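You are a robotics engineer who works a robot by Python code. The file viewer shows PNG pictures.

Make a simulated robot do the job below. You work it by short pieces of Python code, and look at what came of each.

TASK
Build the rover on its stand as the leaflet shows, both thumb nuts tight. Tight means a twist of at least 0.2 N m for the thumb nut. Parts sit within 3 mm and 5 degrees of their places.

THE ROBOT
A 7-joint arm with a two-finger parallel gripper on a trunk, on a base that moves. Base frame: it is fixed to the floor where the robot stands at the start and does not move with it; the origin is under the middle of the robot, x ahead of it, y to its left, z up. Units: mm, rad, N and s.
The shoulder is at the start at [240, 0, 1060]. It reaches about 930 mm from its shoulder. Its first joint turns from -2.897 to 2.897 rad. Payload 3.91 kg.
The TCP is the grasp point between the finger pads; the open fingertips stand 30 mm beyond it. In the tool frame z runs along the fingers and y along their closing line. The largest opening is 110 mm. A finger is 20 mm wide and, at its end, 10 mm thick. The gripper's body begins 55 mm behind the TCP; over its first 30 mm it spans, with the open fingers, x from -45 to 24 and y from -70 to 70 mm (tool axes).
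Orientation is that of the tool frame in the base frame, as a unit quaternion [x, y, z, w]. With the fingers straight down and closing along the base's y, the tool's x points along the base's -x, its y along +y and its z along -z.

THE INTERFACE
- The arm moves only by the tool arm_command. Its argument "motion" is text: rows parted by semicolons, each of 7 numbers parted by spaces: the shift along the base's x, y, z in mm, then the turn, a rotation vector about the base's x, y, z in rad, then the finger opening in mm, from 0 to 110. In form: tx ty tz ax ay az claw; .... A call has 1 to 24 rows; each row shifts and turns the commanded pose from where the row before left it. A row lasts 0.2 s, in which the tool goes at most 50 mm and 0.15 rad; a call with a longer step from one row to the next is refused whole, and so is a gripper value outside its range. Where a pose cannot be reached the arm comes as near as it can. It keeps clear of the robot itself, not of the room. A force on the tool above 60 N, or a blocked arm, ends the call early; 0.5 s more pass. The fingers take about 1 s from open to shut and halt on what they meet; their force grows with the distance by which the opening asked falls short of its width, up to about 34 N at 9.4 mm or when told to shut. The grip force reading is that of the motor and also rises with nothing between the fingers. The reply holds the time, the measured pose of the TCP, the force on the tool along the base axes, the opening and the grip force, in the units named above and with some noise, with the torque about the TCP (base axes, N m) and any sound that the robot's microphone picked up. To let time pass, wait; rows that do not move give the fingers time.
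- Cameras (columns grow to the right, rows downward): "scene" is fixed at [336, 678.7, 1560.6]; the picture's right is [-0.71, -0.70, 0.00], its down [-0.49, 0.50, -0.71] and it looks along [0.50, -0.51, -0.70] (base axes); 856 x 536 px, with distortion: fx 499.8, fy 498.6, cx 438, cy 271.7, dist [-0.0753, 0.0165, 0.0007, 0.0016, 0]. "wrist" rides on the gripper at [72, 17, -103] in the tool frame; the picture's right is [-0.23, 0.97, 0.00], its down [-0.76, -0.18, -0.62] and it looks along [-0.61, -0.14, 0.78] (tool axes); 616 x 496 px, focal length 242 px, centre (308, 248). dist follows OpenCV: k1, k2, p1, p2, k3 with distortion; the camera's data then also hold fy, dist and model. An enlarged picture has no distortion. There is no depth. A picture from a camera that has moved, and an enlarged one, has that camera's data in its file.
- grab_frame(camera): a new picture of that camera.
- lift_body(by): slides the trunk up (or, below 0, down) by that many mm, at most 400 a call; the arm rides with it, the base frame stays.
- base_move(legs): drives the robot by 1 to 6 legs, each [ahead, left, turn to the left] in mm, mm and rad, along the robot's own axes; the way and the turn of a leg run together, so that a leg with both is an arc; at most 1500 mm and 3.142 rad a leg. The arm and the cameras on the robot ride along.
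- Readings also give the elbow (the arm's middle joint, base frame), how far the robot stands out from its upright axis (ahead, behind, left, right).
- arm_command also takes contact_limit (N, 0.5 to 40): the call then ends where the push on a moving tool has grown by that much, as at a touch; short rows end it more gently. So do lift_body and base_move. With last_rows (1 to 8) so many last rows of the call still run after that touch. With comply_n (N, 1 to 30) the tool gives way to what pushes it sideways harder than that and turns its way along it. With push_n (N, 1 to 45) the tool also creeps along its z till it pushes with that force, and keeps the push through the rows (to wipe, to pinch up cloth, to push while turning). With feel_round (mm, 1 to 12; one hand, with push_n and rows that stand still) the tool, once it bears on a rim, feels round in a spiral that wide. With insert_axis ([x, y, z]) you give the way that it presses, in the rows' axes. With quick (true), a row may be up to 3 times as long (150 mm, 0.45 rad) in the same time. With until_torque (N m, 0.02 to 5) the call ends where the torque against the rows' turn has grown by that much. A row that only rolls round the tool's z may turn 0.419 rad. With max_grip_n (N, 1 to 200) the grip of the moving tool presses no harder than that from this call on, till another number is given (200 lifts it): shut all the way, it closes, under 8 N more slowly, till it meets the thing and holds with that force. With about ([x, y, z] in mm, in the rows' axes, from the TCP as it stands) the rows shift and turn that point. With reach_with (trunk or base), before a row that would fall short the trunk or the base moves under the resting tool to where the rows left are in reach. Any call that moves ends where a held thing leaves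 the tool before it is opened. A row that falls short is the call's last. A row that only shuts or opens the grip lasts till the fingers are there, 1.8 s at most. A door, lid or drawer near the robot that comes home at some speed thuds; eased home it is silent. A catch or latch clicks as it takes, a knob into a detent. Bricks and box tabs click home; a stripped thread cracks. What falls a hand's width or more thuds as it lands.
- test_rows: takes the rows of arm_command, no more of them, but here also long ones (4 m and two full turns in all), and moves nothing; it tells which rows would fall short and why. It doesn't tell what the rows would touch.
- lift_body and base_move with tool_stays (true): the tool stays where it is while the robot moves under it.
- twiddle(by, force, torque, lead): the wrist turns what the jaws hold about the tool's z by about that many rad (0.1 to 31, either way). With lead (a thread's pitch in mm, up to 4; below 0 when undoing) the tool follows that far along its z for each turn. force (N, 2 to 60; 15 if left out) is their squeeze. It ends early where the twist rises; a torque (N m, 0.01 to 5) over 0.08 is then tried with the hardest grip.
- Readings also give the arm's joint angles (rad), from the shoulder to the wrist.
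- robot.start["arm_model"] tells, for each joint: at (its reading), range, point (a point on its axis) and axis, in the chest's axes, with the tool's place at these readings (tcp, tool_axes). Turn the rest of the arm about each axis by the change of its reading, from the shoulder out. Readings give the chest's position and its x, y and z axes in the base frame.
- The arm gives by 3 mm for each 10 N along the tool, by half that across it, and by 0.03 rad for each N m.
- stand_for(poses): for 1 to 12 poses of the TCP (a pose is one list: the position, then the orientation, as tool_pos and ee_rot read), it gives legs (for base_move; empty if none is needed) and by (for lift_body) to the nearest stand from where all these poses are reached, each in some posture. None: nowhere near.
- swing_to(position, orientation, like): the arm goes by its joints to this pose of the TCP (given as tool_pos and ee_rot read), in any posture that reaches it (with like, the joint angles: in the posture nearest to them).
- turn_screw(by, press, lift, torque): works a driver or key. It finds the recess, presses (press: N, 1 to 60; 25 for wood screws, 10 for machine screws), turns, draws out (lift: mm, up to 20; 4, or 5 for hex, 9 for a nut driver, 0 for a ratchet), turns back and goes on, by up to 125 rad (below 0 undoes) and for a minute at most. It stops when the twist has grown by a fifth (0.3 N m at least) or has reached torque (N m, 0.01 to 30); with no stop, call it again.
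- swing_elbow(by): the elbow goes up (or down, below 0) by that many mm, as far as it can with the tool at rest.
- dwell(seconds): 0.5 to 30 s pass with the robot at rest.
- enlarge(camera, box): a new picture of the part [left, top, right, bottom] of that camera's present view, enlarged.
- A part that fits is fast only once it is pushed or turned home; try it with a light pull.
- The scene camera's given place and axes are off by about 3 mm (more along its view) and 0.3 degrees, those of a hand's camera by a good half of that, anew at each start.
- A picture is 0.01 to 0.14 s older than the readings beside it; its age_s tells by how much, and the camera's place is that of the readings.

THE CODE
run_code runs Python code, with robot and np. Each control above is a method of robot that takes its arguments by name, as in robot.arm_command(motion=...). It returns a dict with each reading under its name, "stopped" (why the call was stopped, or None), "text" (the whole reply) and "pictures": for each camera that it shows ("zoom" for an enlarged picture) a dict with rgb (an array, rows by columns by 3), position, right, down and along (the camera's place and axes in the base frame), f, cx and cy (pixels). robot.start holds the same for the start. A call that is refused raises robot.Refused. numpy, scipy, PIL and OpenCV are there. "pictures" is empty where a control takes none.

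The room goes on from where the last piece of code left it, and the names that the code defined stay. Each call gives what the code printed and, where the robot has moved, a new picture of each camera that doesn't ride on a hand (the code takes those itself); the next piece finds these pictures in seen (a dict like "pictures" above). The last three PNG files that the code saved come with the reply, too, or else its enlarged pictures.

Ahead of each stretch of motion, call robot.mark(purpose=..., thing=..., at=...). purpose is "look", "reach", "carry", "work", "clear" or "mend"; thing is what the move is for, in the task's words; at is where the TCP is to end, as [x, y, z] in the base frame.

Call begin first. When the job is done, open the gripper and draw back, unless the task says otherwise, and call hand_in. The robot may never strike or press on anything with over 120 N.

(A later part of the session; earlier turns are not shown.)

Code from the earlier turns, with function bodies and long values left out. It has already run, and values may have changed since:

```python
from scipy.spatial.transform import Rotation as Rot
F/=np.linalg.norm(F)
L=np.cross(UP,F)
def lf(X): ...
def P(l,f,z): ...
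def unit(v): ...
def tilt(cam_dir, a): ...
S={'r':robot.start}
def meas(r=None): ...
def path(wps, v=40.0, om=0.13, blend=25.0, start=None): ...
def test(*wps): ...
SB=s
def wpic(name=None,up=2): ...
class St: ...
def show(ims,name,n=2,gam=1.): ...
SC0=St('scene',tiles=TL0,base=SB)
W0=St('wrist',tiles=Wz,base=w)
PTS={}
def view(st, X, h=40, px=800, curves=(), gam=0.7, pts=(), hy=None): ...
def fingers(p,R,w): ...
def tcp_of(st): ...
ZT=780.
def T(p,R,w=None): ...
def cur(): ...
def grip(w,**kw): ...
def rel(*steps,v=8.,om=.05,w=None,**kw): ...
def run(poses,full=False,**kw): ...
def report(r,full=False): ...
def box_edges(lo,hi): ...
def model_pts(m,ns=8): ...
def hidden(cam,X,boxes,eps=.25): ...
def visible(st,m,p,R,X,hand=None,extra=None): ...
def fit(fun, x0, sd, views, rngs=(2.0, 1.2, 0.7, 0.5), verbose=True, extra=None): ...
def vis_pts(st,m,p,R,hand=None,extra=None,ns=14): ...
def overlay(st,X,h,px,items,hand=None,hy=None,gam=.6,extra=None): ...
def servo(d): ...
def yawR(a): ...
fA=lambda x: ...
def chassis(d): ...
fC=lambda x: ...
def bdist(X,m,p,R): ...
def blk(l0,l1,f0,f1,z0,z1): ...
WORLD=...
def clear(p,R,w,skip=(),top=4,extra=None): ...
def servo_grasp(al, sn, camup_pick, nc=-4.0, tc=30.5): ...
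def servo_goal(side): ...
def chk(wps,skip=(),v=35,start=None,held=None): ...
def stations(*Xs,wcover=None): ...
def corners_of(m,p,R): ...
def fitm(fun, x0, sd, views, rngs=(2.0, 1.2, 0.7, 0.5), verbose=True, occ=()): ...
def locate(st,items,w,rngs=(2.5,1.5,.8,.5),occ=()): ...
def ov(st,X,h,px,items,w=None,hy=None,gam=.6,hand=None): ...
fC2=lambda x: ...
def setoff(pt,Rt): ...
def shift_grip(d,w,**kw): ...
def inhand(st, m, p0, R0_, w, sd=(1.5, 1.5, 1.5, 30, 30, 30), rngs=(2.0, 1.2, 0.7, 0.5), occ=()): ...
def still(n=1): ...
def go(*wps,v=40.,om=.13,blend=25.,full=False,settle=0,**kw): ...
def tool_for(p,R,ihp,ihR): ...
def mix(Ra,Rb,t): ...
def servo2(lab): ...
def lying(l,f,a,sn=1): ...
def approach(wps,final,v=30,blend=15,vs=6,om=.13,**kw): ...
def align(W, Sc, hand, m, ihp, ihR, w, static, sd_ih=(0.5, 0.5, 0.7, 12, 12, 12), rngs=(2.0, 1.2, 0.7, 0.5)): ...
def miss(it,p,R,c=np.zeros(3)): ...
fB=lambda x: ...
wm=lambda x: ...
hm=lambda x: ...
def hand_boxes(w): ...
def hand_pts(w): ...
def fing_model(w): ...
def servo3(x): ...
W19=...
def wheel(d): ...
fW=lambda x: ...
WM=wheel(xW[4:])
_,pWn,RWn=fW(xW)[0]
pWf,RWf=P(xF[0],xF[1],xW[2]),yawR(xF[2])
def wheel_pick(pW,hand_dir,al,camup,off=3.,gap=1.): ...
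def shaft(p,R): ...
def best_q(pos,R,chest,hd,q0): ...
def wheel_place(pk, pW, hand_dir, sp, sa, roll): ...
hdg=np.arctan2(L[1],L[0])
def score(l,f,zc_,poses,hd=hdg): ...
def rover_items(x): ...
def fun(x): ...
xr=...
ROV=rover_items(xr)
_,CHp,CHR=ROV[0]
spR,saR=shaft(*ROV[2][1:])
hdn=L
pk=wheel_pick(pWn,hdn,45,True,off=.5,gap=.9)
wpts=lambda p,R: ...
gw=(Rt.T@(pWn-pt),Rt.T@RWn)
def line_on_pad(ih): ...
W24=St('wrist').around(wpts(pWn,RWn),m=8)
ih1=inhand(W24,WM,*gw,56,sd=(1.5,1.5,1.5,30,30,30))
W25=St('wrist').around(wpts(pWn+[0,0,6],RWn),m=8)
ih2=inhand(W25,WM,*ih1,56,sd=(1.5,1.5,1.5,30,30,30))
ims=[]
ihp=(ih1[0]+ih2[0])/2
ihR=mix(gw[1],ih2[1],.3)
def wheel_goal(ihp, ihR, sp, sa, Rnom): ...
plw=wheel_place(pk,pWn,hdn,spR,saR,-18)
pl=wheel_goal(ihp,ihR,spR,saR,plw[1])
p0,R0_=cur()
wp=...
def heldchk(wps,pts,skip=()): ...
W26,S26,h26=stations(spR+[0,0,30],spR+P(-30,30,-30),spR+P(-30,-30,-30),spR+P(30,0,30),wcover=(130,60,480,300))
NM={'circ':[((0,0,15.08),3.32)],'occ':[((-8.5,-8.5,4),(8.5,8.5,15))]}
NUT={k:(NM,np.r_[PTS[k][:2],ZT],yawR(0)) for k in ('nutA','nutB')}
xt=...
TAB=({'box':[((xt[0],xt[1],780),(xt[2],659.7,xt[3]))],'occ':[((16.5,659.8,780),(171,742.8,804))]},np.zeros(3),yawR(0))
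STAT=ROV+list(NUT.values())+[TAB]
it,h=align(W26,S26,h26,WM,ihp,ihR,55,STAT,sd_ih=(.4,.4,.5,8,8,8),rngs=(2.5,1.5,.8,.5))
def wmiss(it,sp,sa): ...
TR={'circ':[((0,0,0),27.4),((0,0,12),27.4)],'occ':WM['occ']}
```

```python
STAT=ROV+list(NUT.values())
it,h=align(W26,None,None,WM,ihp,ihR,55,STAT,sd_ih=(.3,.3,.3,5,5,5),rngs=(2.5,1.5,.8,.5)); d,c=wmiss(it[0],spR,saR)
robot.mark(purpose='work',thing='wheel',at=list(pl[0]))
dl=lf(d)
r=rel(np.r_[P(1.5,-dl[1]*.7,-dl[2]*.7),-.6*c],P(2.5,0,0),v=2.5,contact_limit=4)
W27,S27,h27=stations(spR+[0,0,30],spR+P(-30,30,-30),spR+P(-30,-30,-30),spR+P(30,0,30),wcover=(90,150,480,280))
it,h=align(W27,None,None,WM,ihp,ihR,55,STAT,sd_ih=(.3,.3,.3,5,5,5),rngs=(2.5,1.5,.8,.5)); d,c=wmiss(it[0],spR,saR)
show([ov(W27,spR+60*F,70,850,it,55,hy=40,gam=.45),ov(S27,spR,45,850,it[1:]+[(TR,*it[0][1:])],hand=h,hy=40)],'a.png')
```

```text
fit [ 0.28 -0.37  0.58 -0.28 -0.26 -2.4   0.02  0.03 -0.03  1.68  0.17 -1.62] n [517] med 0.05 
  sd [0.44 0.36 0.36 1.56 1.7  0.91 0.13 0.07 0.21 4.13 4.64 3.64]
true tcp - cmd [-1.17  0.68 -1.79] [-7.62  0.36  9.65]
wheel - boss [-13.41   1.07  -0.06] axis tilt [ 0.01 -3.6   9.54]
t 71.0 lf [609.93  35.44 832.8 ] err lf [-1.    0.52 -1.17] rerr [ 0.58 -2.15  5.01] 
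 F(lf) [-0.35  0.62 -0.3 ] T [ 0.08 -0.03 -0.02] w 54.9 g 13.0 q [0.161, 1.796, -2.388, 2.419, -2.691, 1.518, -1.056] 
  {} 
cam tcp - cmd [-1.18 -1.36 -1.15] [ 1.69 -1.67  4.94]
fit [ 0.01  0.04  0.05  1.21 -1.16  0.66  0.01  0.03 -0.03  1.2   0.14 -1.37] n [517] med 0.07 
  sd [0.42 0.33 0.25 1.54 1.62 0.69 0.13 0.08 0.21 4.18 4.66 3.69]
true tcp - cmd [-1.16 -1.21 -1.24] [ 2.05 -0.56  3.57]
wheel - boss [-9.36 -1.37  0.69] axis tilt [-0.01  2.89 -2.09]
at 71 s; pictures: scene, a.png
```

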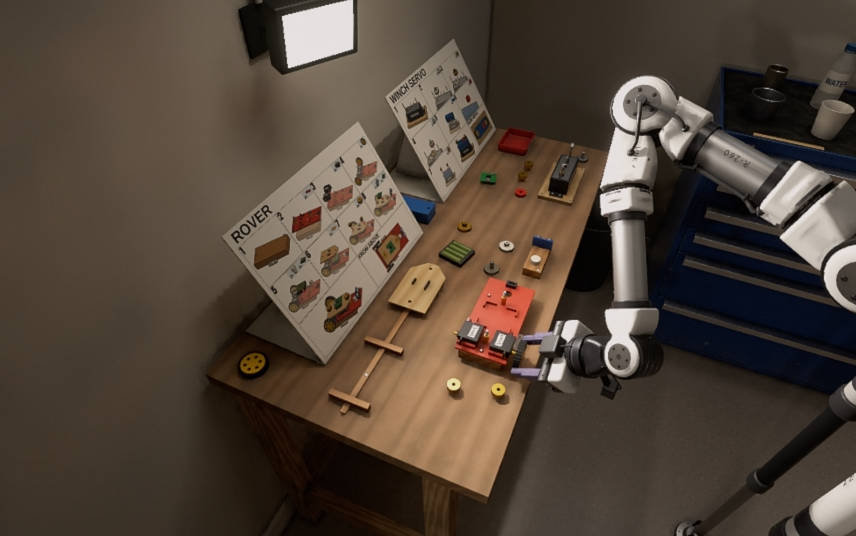

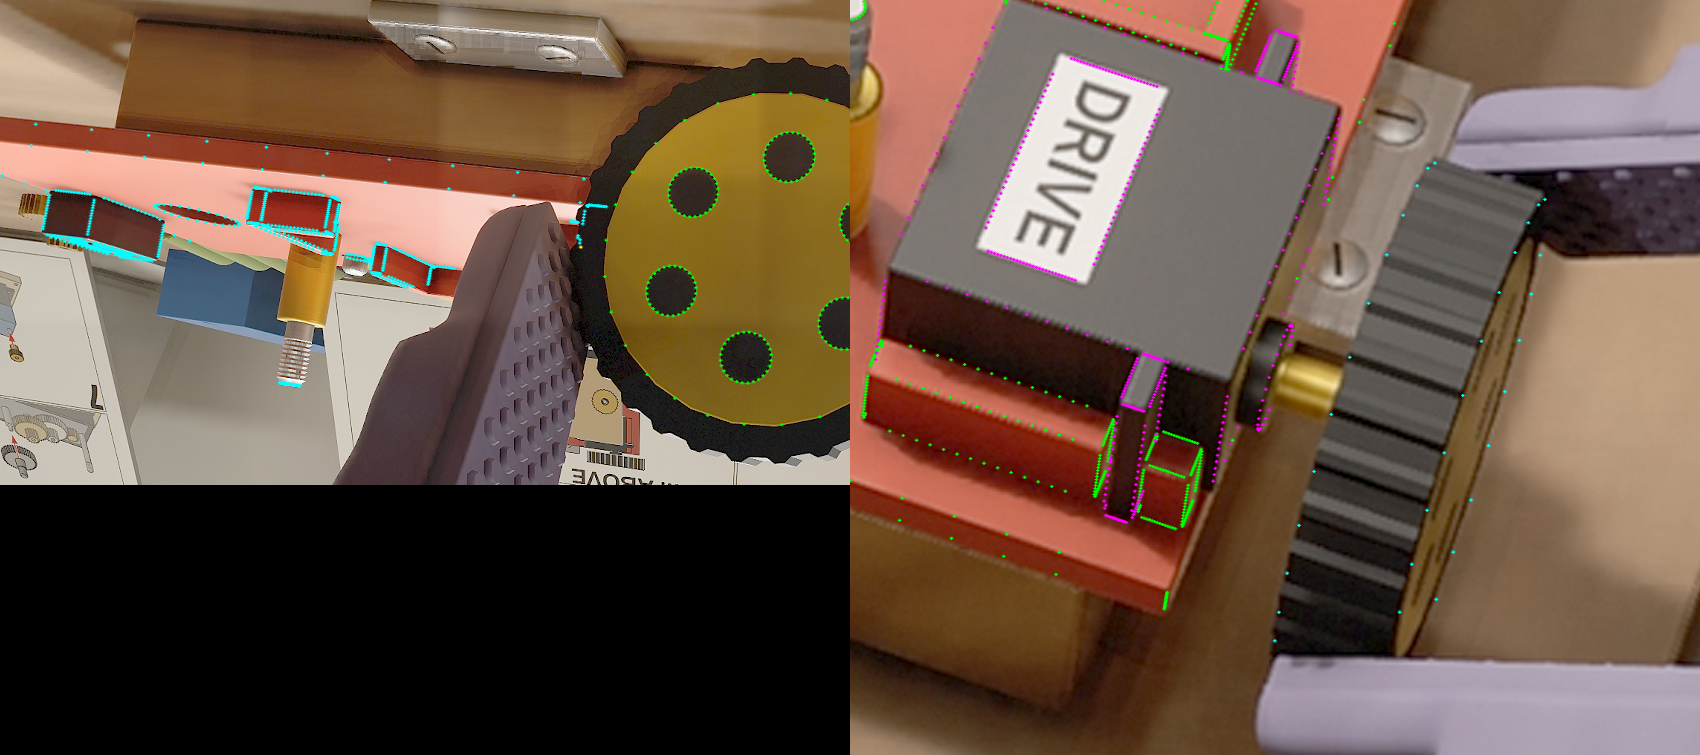

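```python
r=rel(P(.8,.7,-.45),P(2,0,0),P(8.5,0,0),v=2,contact_limit=7)
def wheel_look(sp,sa,cover=(90,150,480,280)):
    W,Sc,_=stations(sp+[0,0,30],sp+30*sa+P(0,30,-30),sp+30*sa+P(0,-30,-30),sp-30*sa+[0,0,30],wcover=cover)
    it,h=align(W,None,None,WM,ihp,ihR,S['r']['width'],STAT,sd_ih=(1,.5,1,30,30,30),rngs=(2.5,1.5,.8,.5)); d,c=wmiss(it[0],sp,sa)
    show([ov(W,sp,60,850,it,55,hy=50,gam=.45),ov(Sc,sp,45,850,it[1:]+[(TR,*it[0][1:])],hand=h,hy=40)],'a.png'); return W,Sc,it,h,d,c
W28,S28,it,h,d,c=wheel_look(spR,saR)
```

```text
t 72.8 lf [620.63  34.1  831.7 ] err lf [-1.6  -1.51 -1.82] rerr [-1.2  -2.6   4.21] 
 F(lf) [-1.58 -0.07 -0.2 ] T [-0.03  0.03 -0.03] w 54.9 g 13.2 q [0.162, 1.803, -2.379, 2.395, -2.683, 1.492, -1.07] 
  {} 
cam tcp - cmd [-2.1  -1.66 -1.82] [ 0.83 -3.29  4.74]
fit [ 0.07  0.54 -0.26 -0.25  0.15  2.09  0.04  0.04 -0.08  2.03 -0.45 -2.42] n [596] med 0.05 
  sd [ 0.38  0.34  0.31  1.54  1.53  0.73  0.2   0.19  0.47 12.41 15.46  9.69]
true tcp - cmd [-2.28 -1.88 -1.25] [ 2.93 -3.11  4.78]
wheel - boss [ 0.81 -1.38  0.32] axis tilt [-0.01  6.11 -0.55]
at 73 s; pictures: scene, a.png
```

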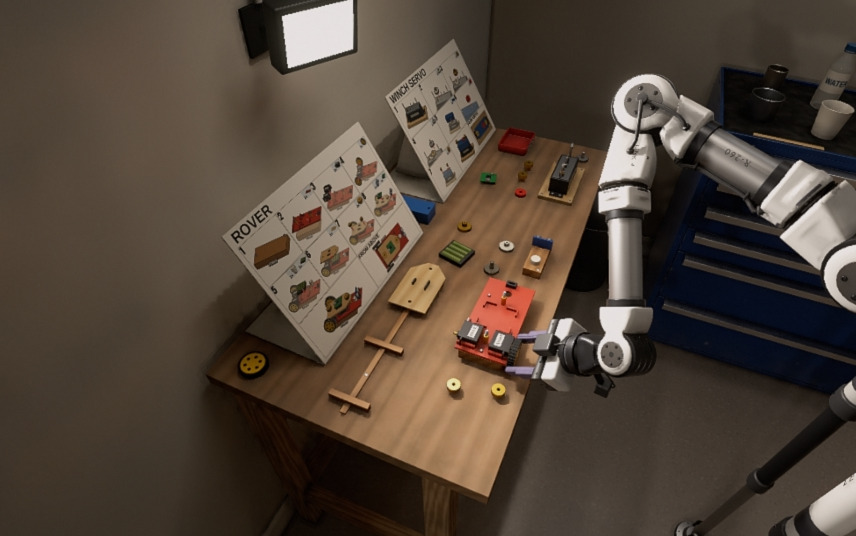

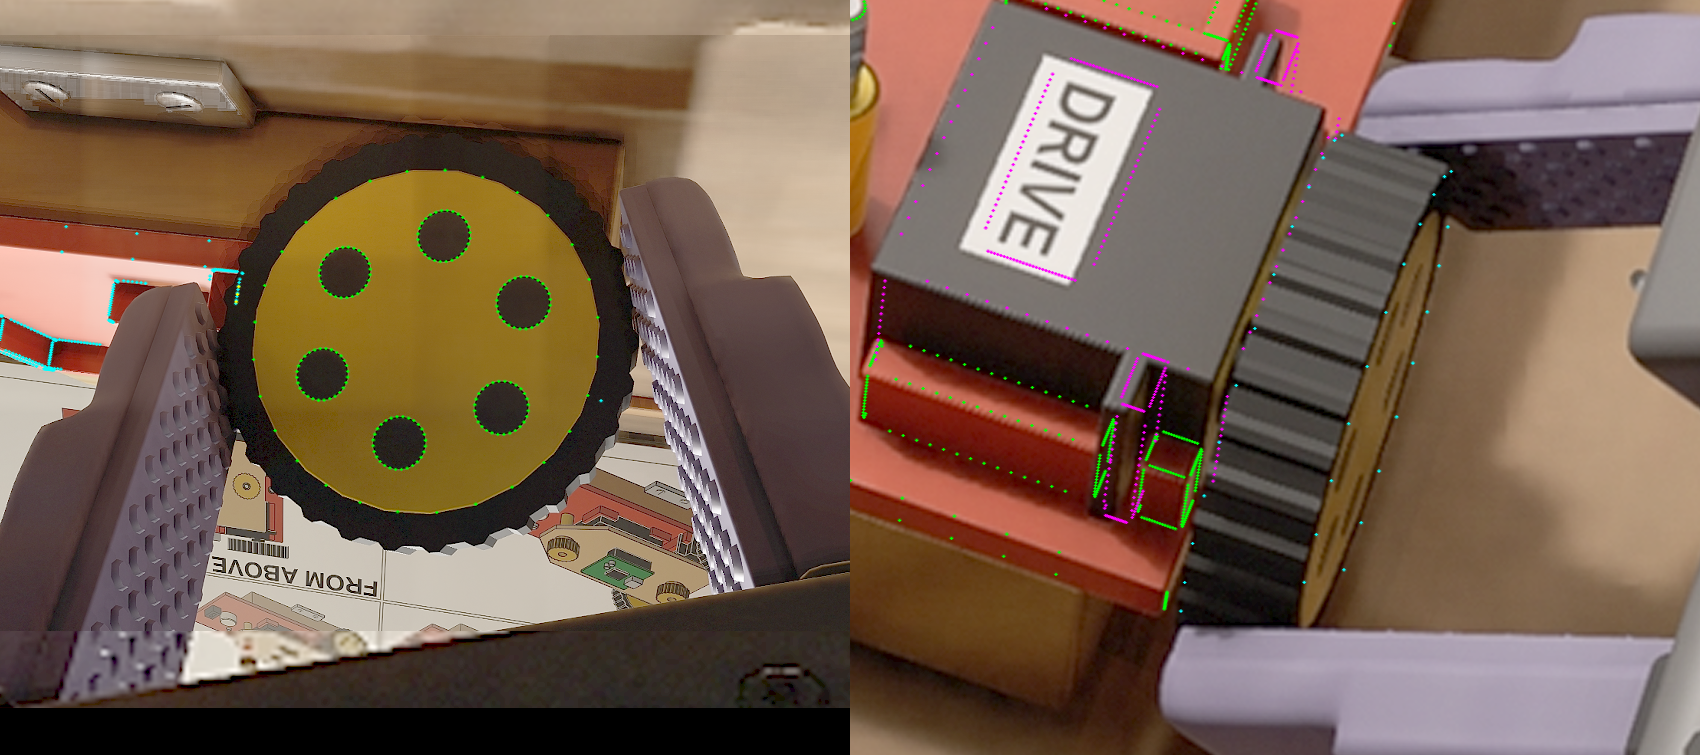

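```python
r=rel(P(1,.5,0),P(5,0,0),v=1.2,contact_limit=10,full=True)
W29,S29,it,h,d,c=wheel_look(spR,saR)
def refit_rover(views,x0,extra=[]):
    x=fitm(lambda x:rover_items(x),x0[:13],[1,1,.005]+[.6,1.5,.02,.3,.02]*2,views,rngs=(2,1.2,.7,.5),occ=extra); return x
S29.around([CHp+CHR@np.array(v) for v in [(-10,60,0),(-10,-60,0),(120,60,30),(120,-60,30)]])
x_=refit_rover([(S29,h)],xr,[it[0]]); R_=rover_items(x_); print(lf(shaft(*R_[2][1:])[0]),lf(it[0][1]))
show([ov(S29,spR+20*L,50,1000,R_+[(TR,*it[0][1:])],hand=h,hy=40)],'b.png',1)
```

```text
time: 74.5
tool_pos: [591.9, 190.7, 833.5]
ee_rot: [-0.227, 0.887, -0.073, 0.396]
contact_force: [-2.9, -0.4, -0.1]
ft_torque: [0.02, 0.04, -0.03]
width: 54.9
grip_force: 13.2
joint angles: [0.168, 1.81, -2.377, 2.395, -2.676, 1.478, -1.077]
elbow: [594.9, -36.0, 1218.8]
joints allow a turn about the tool's z of: [4.538, -2.094]
trunk travel left (down, up): [-672.0, 10.0]
robot x, y, heading: [2.5, 2.2, -0.004]
stands out: [661.0, 340.0, 340.0, 340.0]
chest position: [140.3, 1.5, 1157.0]
chest axes: [[1.0, 0.0, 0.0002], [0.0, 1.0, 0.0], [-0.0002, 0.0, 1.0]]
heard: snap
stopped in row 6: the force on the tool changed by as much as was asked; the commanded pose now lies on the row's line, as far along as the tool got
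cam tcp - cmd [-1.61 -1.41 -0.87] [-1.78  5.52  5.45]
fit [-0.7   0.2  -0.31  0.63 -0.83  3.7   0.06  0.04 -0.11  2.82  0.03 -1.78] n [563] med 0.06 
  sd [ 0.38  0.36  0.32  1.63  1.54  0.84  0.2   0.19  0.46 12.69 15.44  9.91]
true tcp - cmd [-2.02 -0.72 -0.61] [1.68 6.71 4.26]
wheel - boss [ 0.9  -0.23  0.68] axis tilt [ 0.01 -3.66 -2.17]
fit [702.08  26.6   -0.     0.03  -0.13  -0.     0.04   0.     0.12   1.99   0.     0.14   0.  ] n [969] med 0.13 
  sd [0.06 0.07 0.   0.24 0.12 0.   0.28 0.01 0.27 0.28 0.01 0.28 0.01]
[647.35  39.47 818.08] [648.52  39.46 818.78]
at 74 s; pictures: scene, a.png, b.png
```

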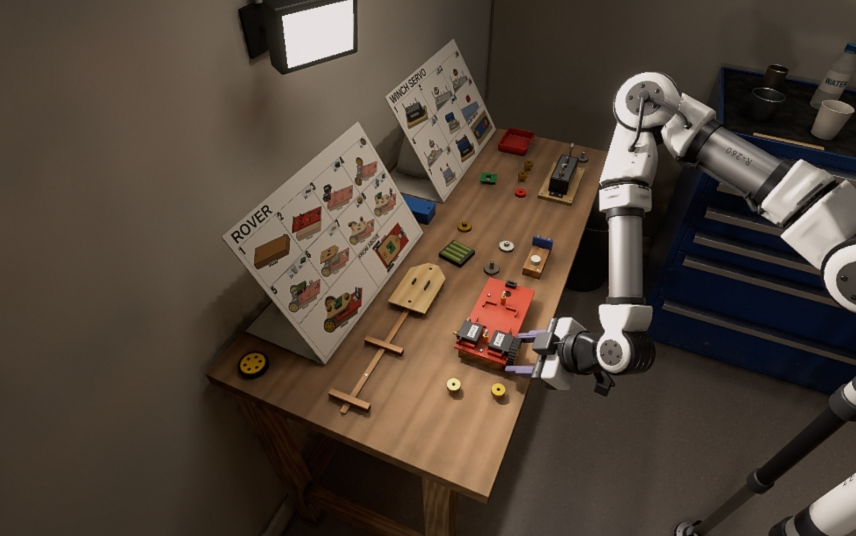

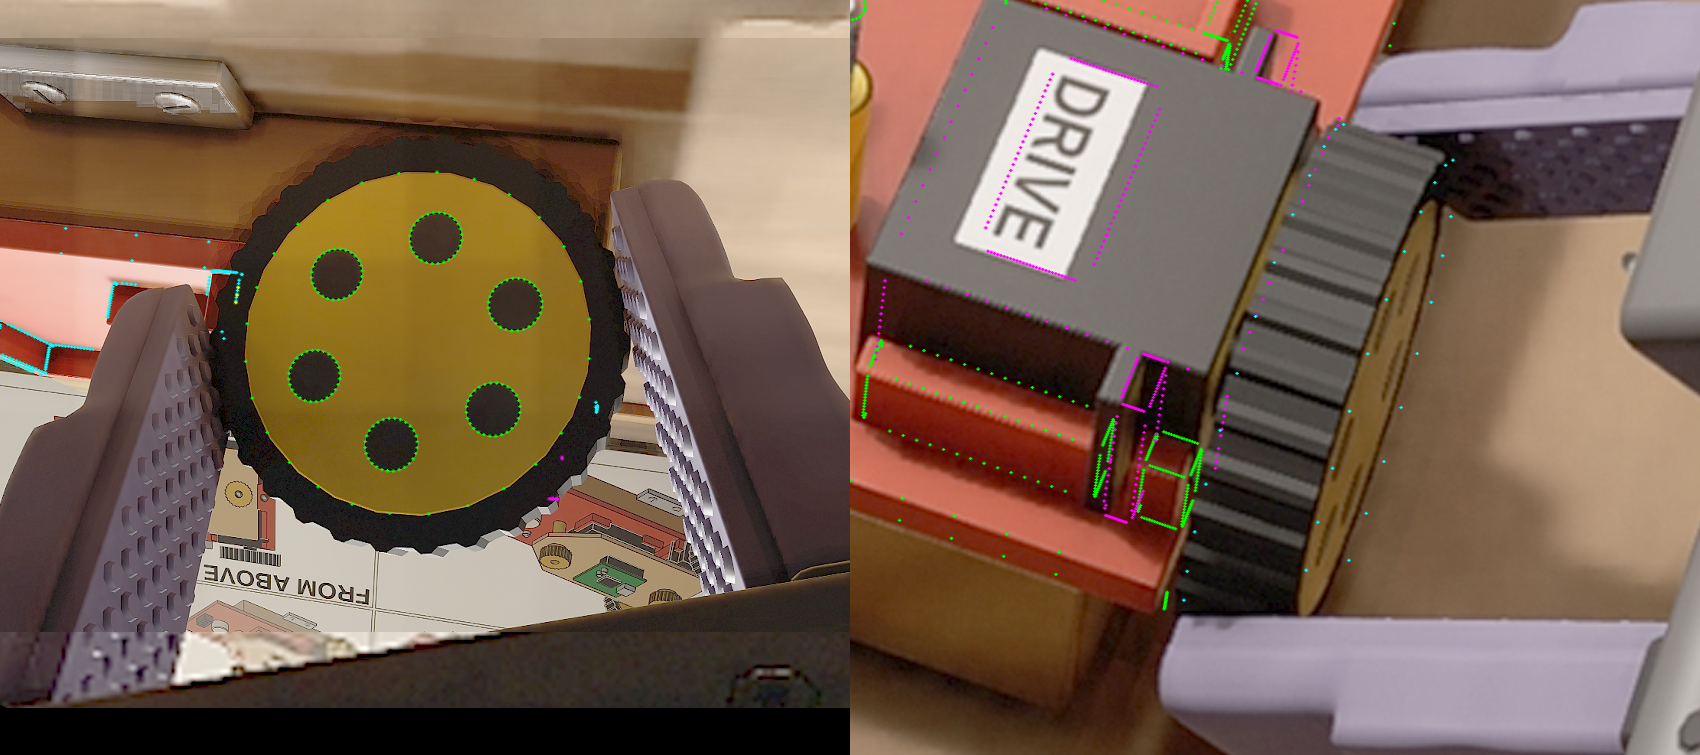

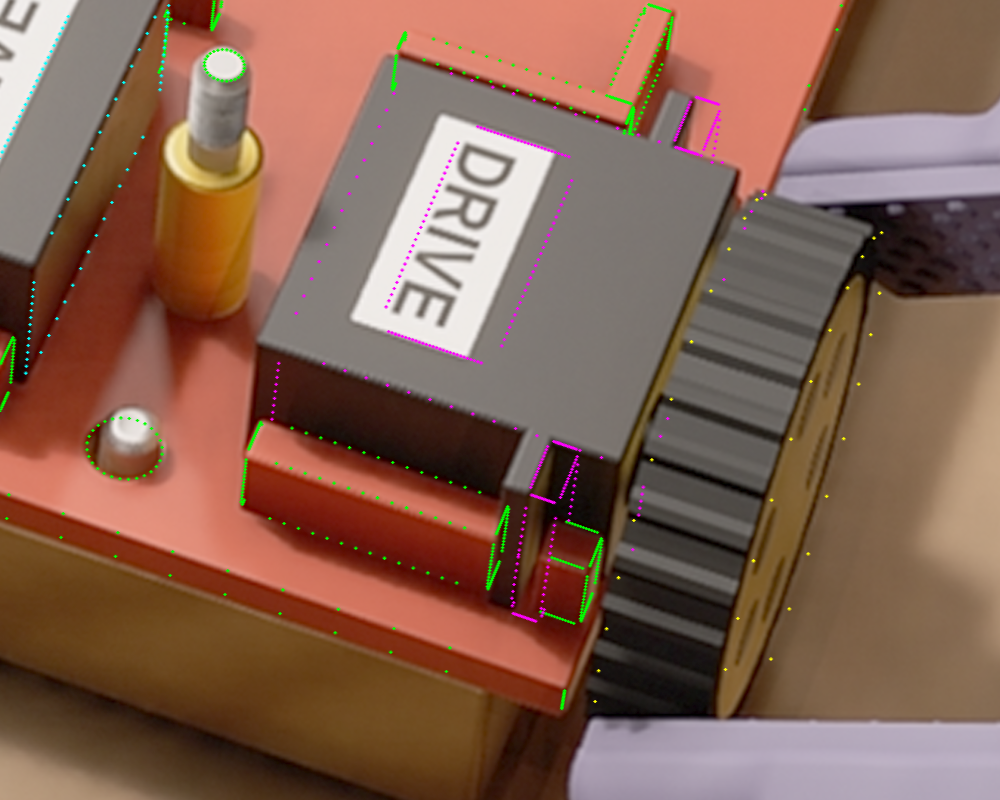

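```python
setoff(h[0],h[1]); p0,R0_=cur()
WORLD['wheelR']=(WM,it[0][1]+1.2*L,it[0][2])
robot.mark(purpose='clear',thing='wheel',at=list(P(610,0,940)))
grip(68)
S['off']=P(0,-.5,-1.5); S['roff']=np.zeros(3); p0,R0_=cur()
Rup=tilt(unit(-L-.25*F),-30)
wp=[T(p0-28*R0_[:,2],R0_,68),T(P(610,0,940),Rup,68)]
chk(wp,skip=['wheelR']); test(*wp)
go(*wp,v=30,blend=8)
Sx=St('scene',base=SB).around([CHp+CHR@np.array(v) for v in [(-10,60,0),(-10,-70,0),(120,60,30),(120,-60,30)]])
x0=xr[:13].copy(); x0[0]=702.1; x0[9]=-.9
x_=refit_rover([(Sx,None)],x0,[WORLD['wheelR']]); R_=rover_items(x_); print(lf(shaft(*R_[2][1:])[0]))
sp_,sa_=shaft(*R_[2][1:])
show([ov(Sx,spR+45*L,75,1200,R_+[(TR,sp_,it[0][2])],hy=45)],'b.png',1)
```

```text
t 75.2 lf [622.8   36.55 832.6 ] err lf [ 0.57  0.93 -0.92] rerr [-2.92  1.15  0.89] 
 F(lf) [ 0.54 -0.01  0.2 ] T [ 0.01  0.05 -0.01] w 67.6 g 0.0 q [0.168, 1.81, -2.379, 2.395, -2.679, 1.482, -1.075] 
  {'mean force': [-0.62, -0.1, -0.19]} 
min clearance (6.2, 'servoR', [-10.0, -34.0, 30.0], [618.0, 34.0, 837.0])
every row is in reach
t 77.0 lf [610.36   0.45 939.3 ] err lf [ 0.36 -0.05 -2.2 ] rerr [-1.47 -3.9   6.86] 
 F(lf) [-0.48  0.14  0.7 ] T [-0.02  0.03  0.  ] w 67.6 g 0.0 q [0.419, 1.881, -1.848, 2.452, -2.094, 1.356, -1.119] 
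  {} 
fit [702.09  27.16  -0.     0.1   -0.15  -0.     0.05   0.     0.38  -0.54   0.     0.2    0.  ] n [1070] med 0.15 
  sd [0.06 0.07 0.   0.24 0.13 0.   0.28 0.01 0.24 0.12 0.   0.28 0.01]
[649.9   40.31 818.14]
at 77 s; pictures: scene, b.png
```

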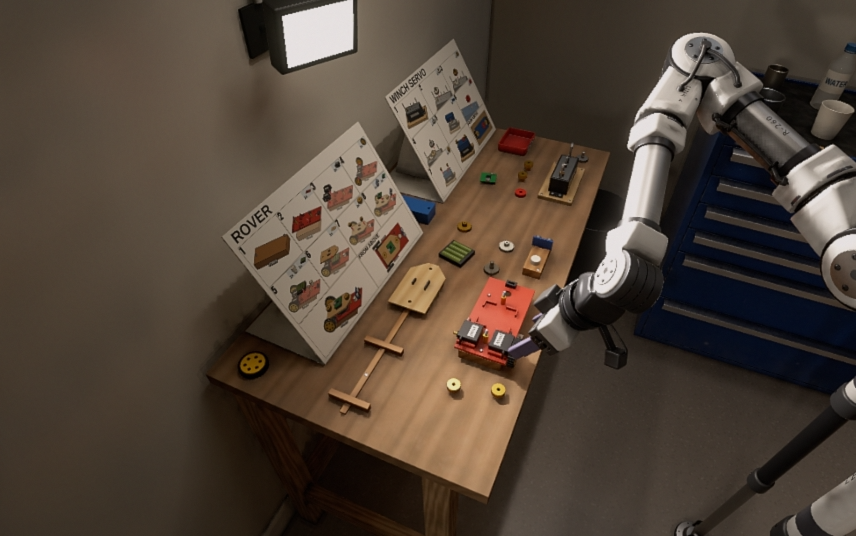

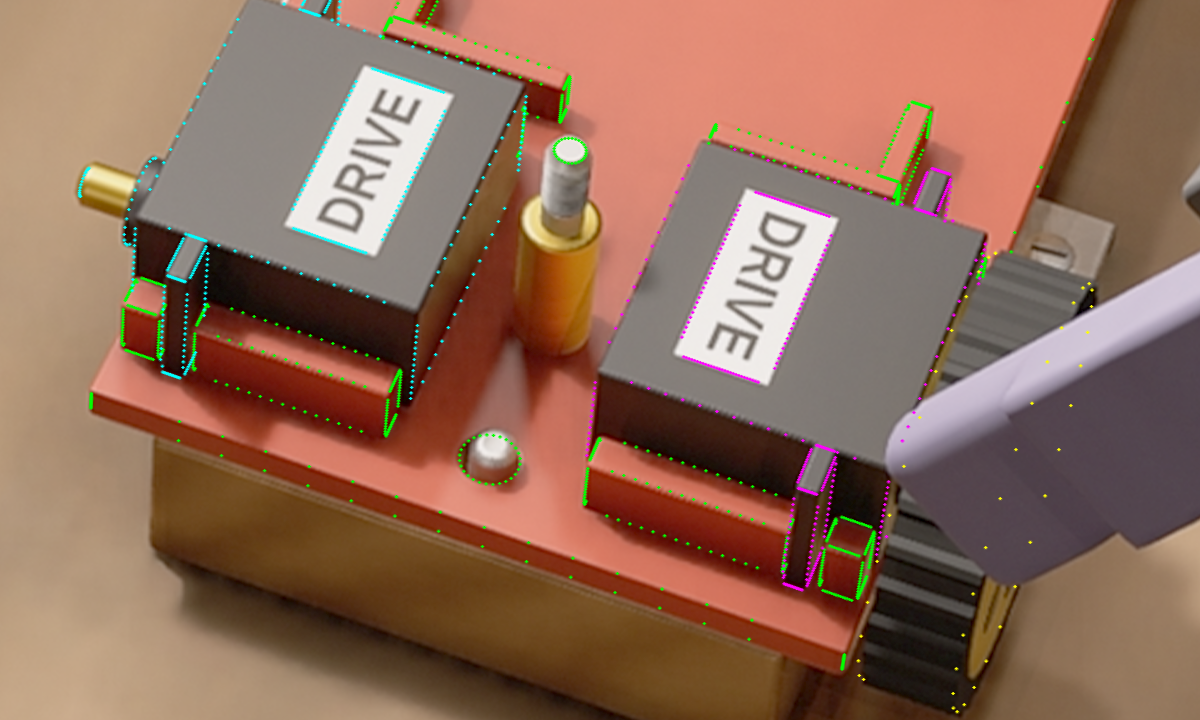

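```python
xr=x_.copy(); ROV=rover_items(xr); _,CHp,CHR=ROV[0]; WORLD['chassis'],WORLD['servoL'],WORLD['servoR']=ROV; WORLD['wheelR']=(WM,sp_,it[0][2])
th=hdg; tgt=P(395-240,125,0)[:2]
M=np.array([[np.sin(th),-(1-np.cos(th))],[1-np.cos(th),np.sin(th)]])/th; ab=np.linalg.solve(M,tgt); print(tgt,ab,th)
hd_f=unit(-L-.6*F); pkf=wheel_pick(pWf,hd_f,45,False,off=0,gap=.8)
robot.mark(purpose='reach',thing='wheel',at=list(pkf[0]))
r=robot.base_move(legs=[[float(ab[0]),float(ab[1]),float(th)]]); print(r['text']); S['r']=r
W30=St('wrist').cover(0,0,480,300); wpic('w.png'); pt,Rt=tcp_of(W30); print(lf(pt),lf(meas()[0]))
```

```text
[189.61 -60.82] [176.26 -95.04] 0.36825072334378056
time: 78.9
tool_pos: [645.1, 343.5, 939.1]
ee_rot: [-0.235, 0.936, 0.063, 0.254]
contact_force: [-0.2, 0.0, -0.3]
ft_torque: [0.01, -0.01, 0.04]
width: 67.6
grip_force: 0.0
joint angles: [0.417, 1.881, -1.85, 2.452, -2.096, 1.356, -1.117]
elbow: [762.8, 38.0, 1260.5]
trunk travel left (down, up): [-676.0, 6.0]
robot x, y, heading: [184.1, -62.9, 0.36]
stands out: [638.0, 340.0, 340.0, 340.0]
chest position: [318.8, -12.1, 1161.5]
chest axes: [[0.9361, 0.3516, -0.0005], [-0.3516, 0.9361, 0.0001], [0.0005, 0.0001, 1.0]]
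[724.98 -89.44 939.23] [725.51 -88.25 939.1 ]
at 79 s; pictures: scene, w.png
```

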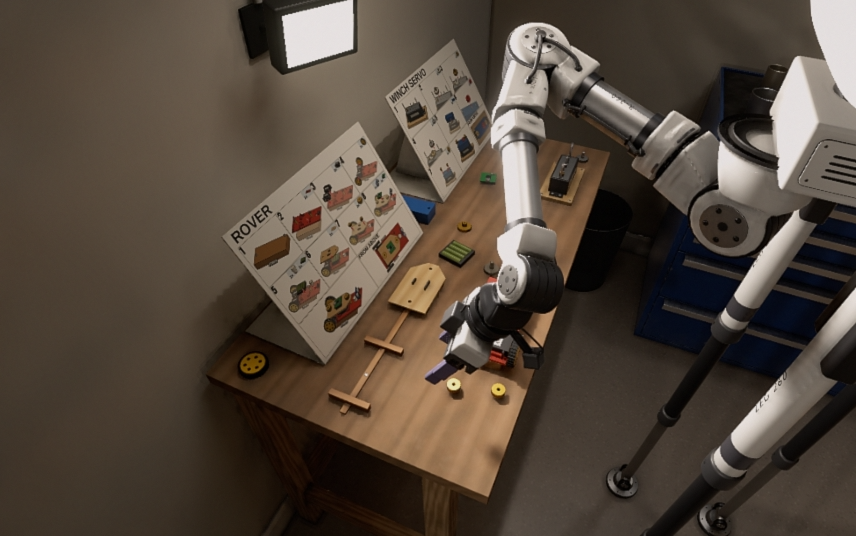

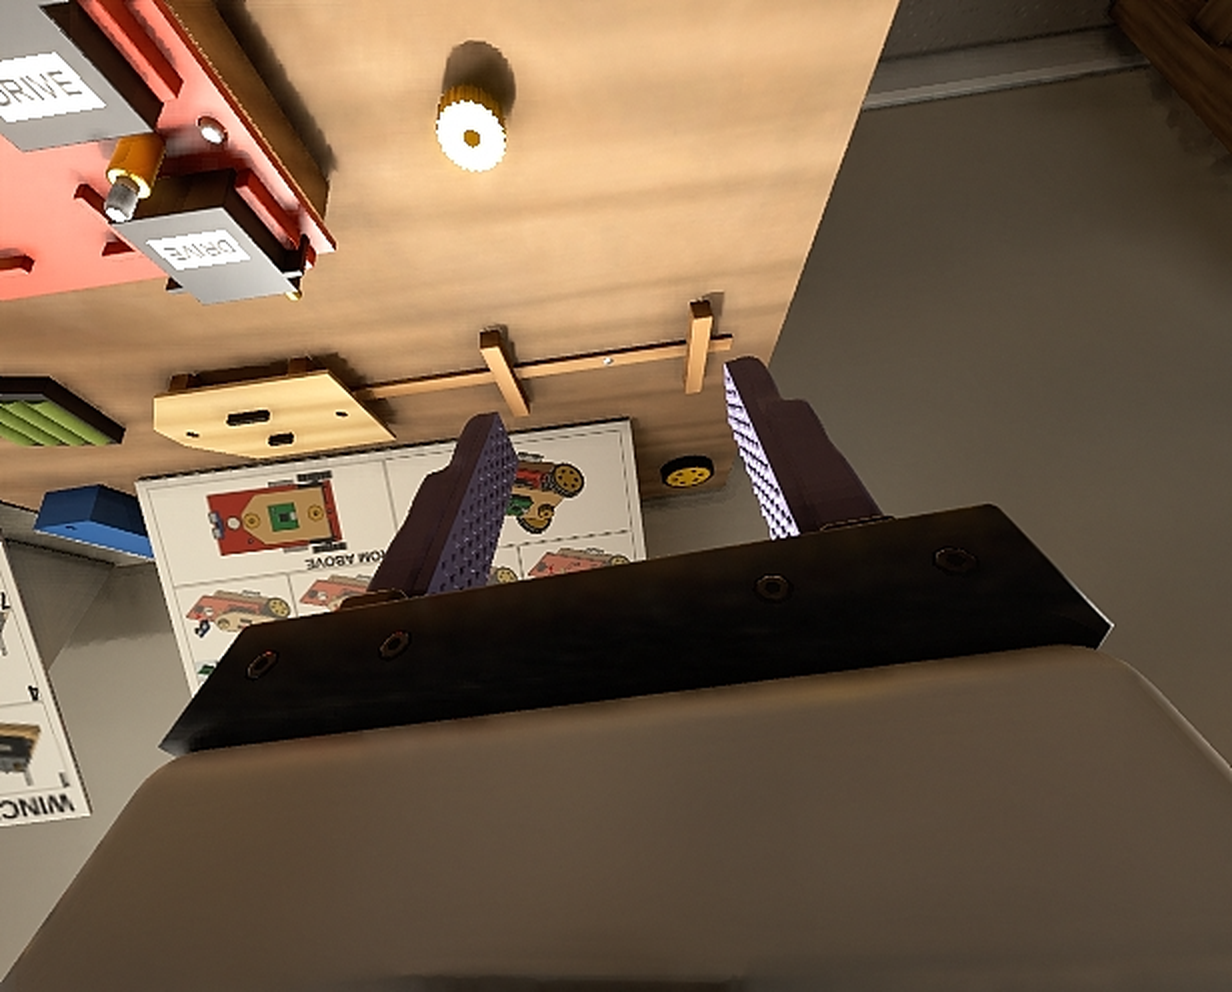

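```python
S['cp'],S['cR']=pt.copy(),Rt.copy(); W30.cmd=(pt.copy(),Rt.copy())
STAT=ROV+list(NUT.values())+[WORLD['wheelR']]
pt,Rt=locate(W30,STAT+[(WM,pWf,RWf)],68)
S['off']=P(0.2,-.3,-1.7); S['roff']=np.zeros(3)
S['cp']=(pt+meas()[0])/2-S['off']; S['cR']=Rot.from_rotvec(-np.array([-1.5,-3.9,5])/1000).as_matrix()@Rt
spL,saL=shaft(*ROV[1][1:])
for hd_f,roll in [(unit(-L-.6*F),0),(unit(-L-.6*F),-15),(unit(-L-.45*F),0)]:
    pkf=wheel_pick(pWf,hd_f,45,False,off=0,gap=.8); plw=wheel_place(pkf,pWf,hd_f,spL,saL,roll)
    print(clear(*pkf,68),clear(*plw,68))
    test(T(P(960,-190,900),pkf[1],68),T(pkf[0]+[0,0,30],pkf[1],68),T(*pkf,68),T(pkf[0]+[0,0,40],pkf[1],56),T(P(900,-150,880),pkf[1],56),T(plw[0]+25*L+[0,0,50],plw[1],56),T(plw[0]+14*L,plw[1],56),T(*plw,56),T(plw[0]-30*plw[1][:,2],plw[1],68))
```

```text
fit [-0.42  0.24 -0.84 -1.11 -1.01  1.06] n [713] med 0.05 
  sd [0.29 0.39 0.15 0.97 0.75 1.11]
true tcp [724.31 -88.87 939.82] - cmd [-0.68  0.56  0.59] [ 0.86 -0.74 -1.45]
[(0.2, 'table', [10.0, 34.0, 30.0]), (6.5, 'wheelF', [1.0, 34.0, 24.0]), (18.2, 'leafbase', [-7.0, -44.0, 30.0]), (34.1, 'leaf', [-24.0, -56.0, -54.0])] [(4.0, 'chassis', [10.0, -34.0, 30.0]), (5.1, 'servoL', [10.0, -34.0, 30.0]), (18.2, 'stand', [7.0, -44.0, 30.0]), (21.7, 'tabs', [-10.0, -44.0, 30.0])]
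every row is in reach
[(0.2, 'table', [10.0, 34.0, 30.0]), (6.5, 'wheelF', [1.0, 34.0, 24.0]), (18.2, 'leafbase', [-7.0, -44.0, 30.0]), (34.1, 'leaf', [-24.0, -56.0, -54.0])] [(4.2, 'servoL', [10.0, -34.0, 30.0]), (9.9, 'chassis', [7.0, -34.0, 30.0]), (12.8, 'table', [-10.0, 44.0, 30.0]), (15.6, 'stand', [10.0, 34.0, 30.0])]
every row is in reach
[(0.2, 'table', [10.0, 34.0, 30.0]), (6.2, 'wheelF', [4.0, 34.0, 21.0]), (17.1, 'leafbase', [-4.0, -44.0, 30.0]), (28.4, 'leaf', [-24.0, -56.0, -54.0])] [(4.0, 'chassis', [10.0, -34.0, 30.0]), (5.1, 'servoL', [10.0, -34.0, 30.0]), (18.2, 'stand', [7.0, -44.0, 30.0]), (21.7, 'tabs', [-10.0, -44.0, 30.0])]
every row is in reach
at 79 s; pictures: scene
```

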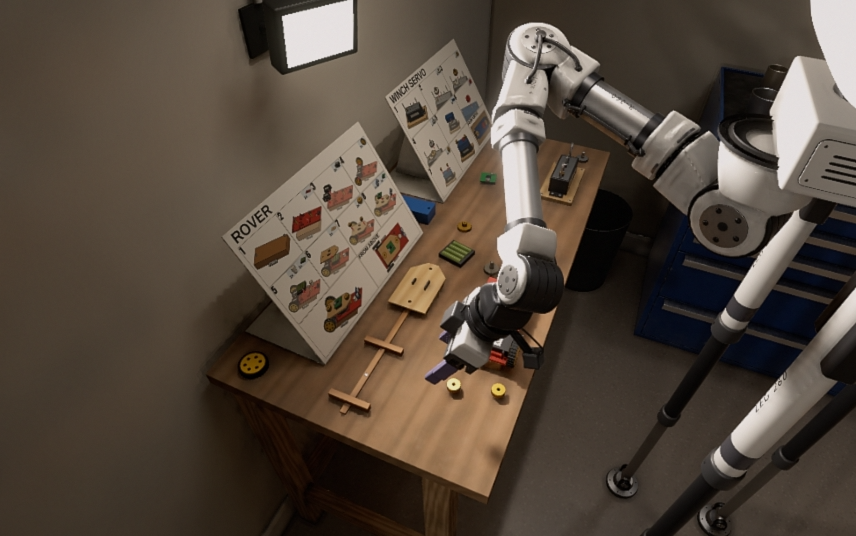

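```python
hd_f=unit(-L-.6*F); pkf=wheel_pick(pWf,hd_f,45,False,off=0,gap=.8)
wp=[T(P(960,-185,885),mix(S['cR'],pkf[1],.9),70),T(pkf[0]+[0,0,48]+12*hd_f,pkf[1],70),T(pkf[0]+[0,0,30],pkf[1],70)]
chk(wp)
approach(wp,[T(pkf[0]+[0,0,13],pkf[1],70)],v=38,blend=20,vs=7)
W31,S31,h31=stations(*wpts(pWf,RWf),pkf[0]); wpic('w.png')
pt,Rt=locate(W31,[(WM,pWf,RWf)],70,rngs=(4,3,2,1,.5)); print('to go',lf(pkf[0]-pt))
show([ov(W31,pWf+[0,0,12],45,800,[(WM,pWf,RWf)],70,hy=40,gam=.45),view(S31,pWf+[0,0,15],55,800,fingers(pt,Rt,70),hy=48,gam=.45)],'a.png')
```

```text
min clearance (19.9, 'wheelF', [10.0, -35.0, 30.0], [1075.0, -164.0, 841.0])
t 82.4 lf [1076.66 -164.12  820.8 ] err lf [ 2.16  0.07 -2.77] rerr [-3.87 -3.23  8.13] 
 F(lf) [-0.37 -0.14  0.3 ] T [0.03 0.   0.02] w 69.8 g 0.0 q [-0.25, 1.459, -2.077, 0.754, -2.117, 1.227, -1.316] 
  {} 
cam tcp - cmd [-0.1  -0.22 -3.3 ] [-6.83 -3.67  7.09]
fit [ 1.4   1.02  0.61 -0.34  0.53  0.15] n [192] med 0.00 
  sd [0.35 0.39 0.69 2.19 2.32 2.24]
true tcp [1075.81 -164.93  821.47] - cmd [ 1.3  -0.74 -2.1 ] [-6.76 -4.14  7.53]
to go [ -1.1    0.44 -12.6 ]
at 82 s; pictures: scene, w.png, a.png
```

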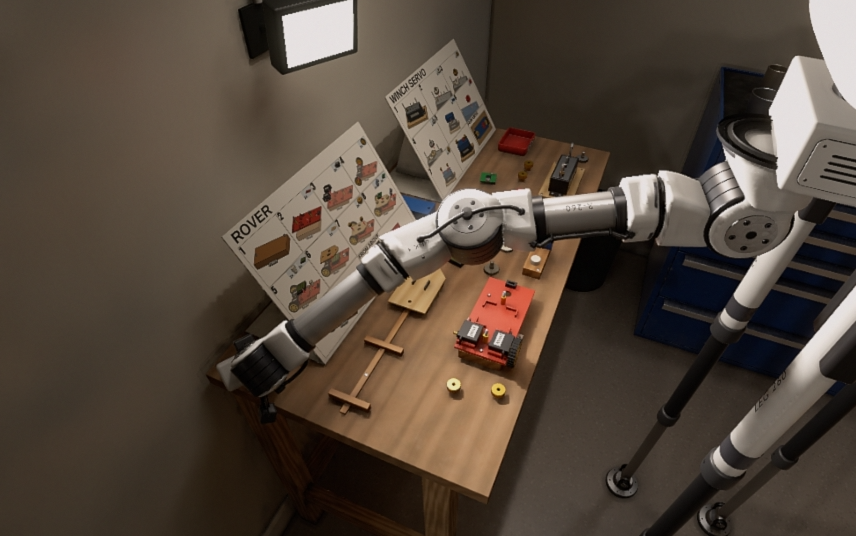

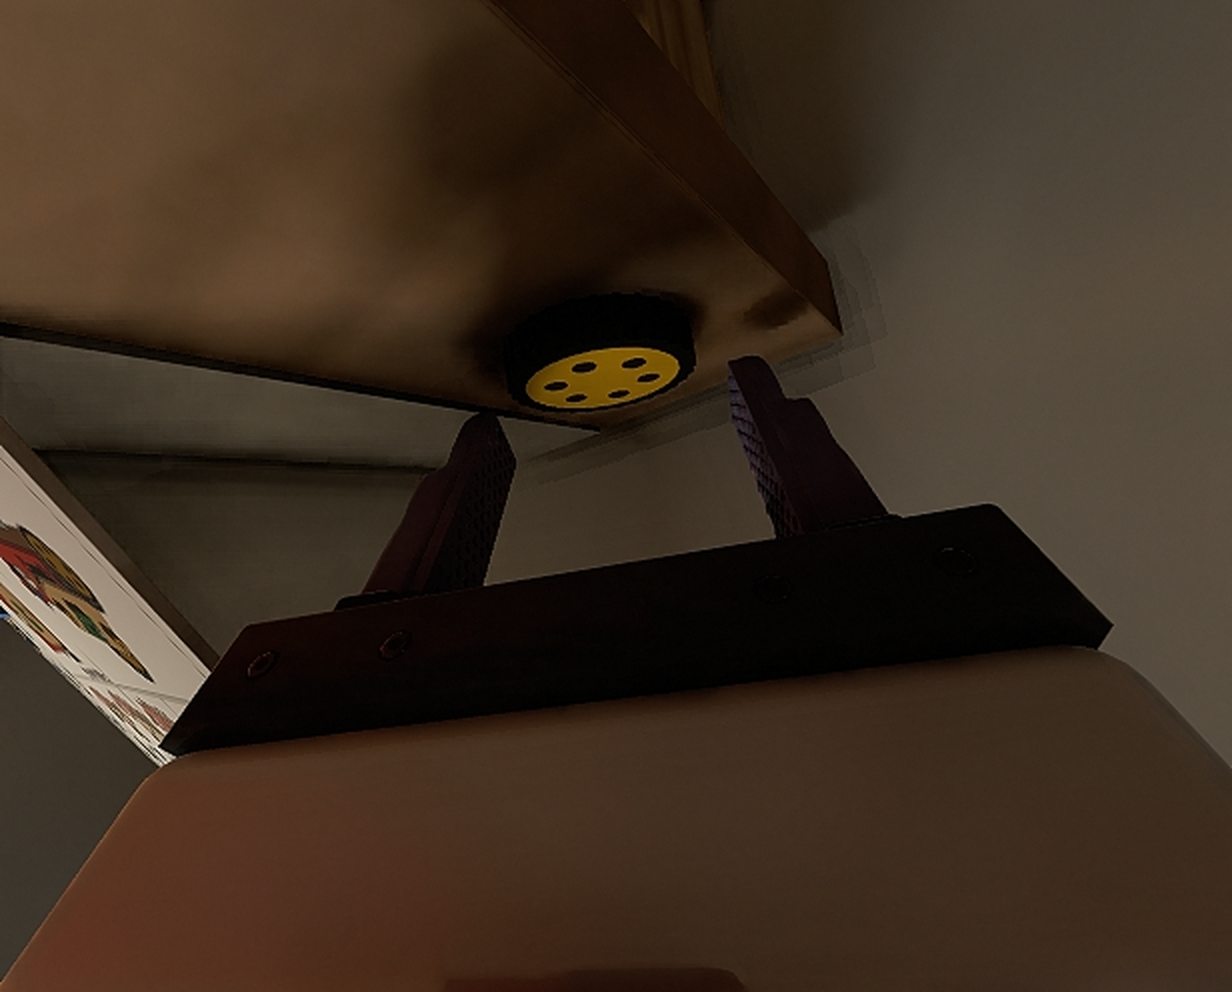

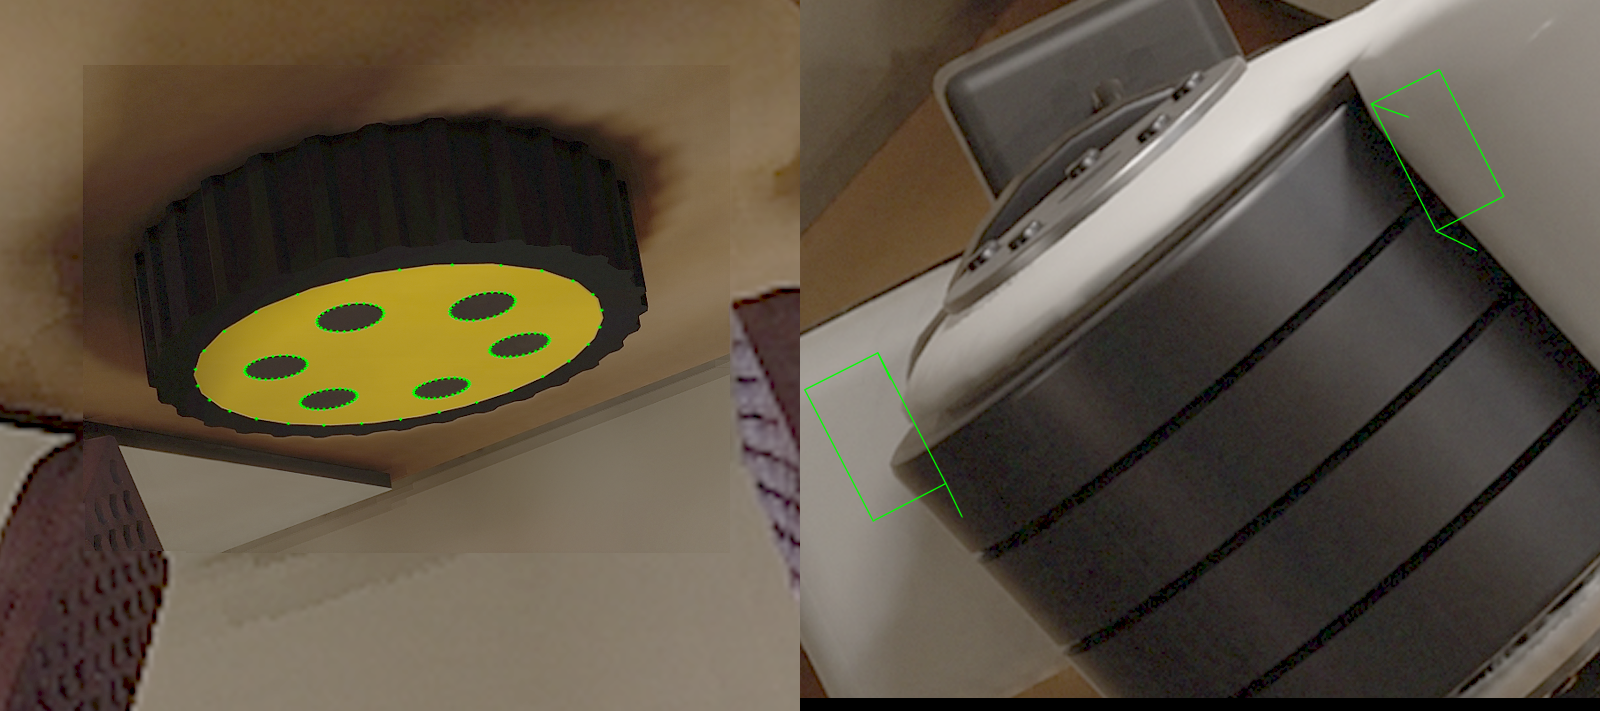

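```python
r=rel(np.r_[P(-.6,.4,-5),.005,.0035,-.005],P(0,0,-7.6),v=4,contact_limit=3)
W32=St('wrist').around(wpts(pWf,RWf),m=8); pt,Rt=locate(W32,[(WM,pWf,RWf)],70,rngs=(3,2,1,.5)); print('to go',lf(pkf[0]-pt))
gw=(Rt.T@(pWf-pt),Rt.T@RWf); print('axis on pad',line_on_pad(gw))
show([ov(W32,pWf+[0,0,12],45,800,[(WM,pWf,RWf)],70,hy=30,gam=.45)],'a.png',1)
```

```text
t 83.7 lf [1074.69 -164.56  810.7 ] err lf [ 0.78 -0.77 -0.27] rerr [-6.18  1.23  3.07] 
 F(lf) [0.57 0.75 0.1 ] T [0.03 0.03 0.01] w 69.8 g 0.1 q [-0.262, 1.435, -2.077, 0.721, -2.117, 1.211, -1.312] 
  {} 
fit [0.96 0.21 1.1  0.51 0.2  0.09] n [193] med 0.05 
  sd [0.35 0.36 0.77 2.18 2.33 2.24]
true tcp [1074.38 -164.98  809.34] - cmd [ 0.48 -1.19 -1.63] [-5.19 -1.24  5.06]
to go [ 0.32  0.49 -0.47]
axis on pad [array([10.3, -0.2, 31.5]), array([ 1.9, -0.2, 23. ])]
at 84 s; pictures: scene, a.png
```

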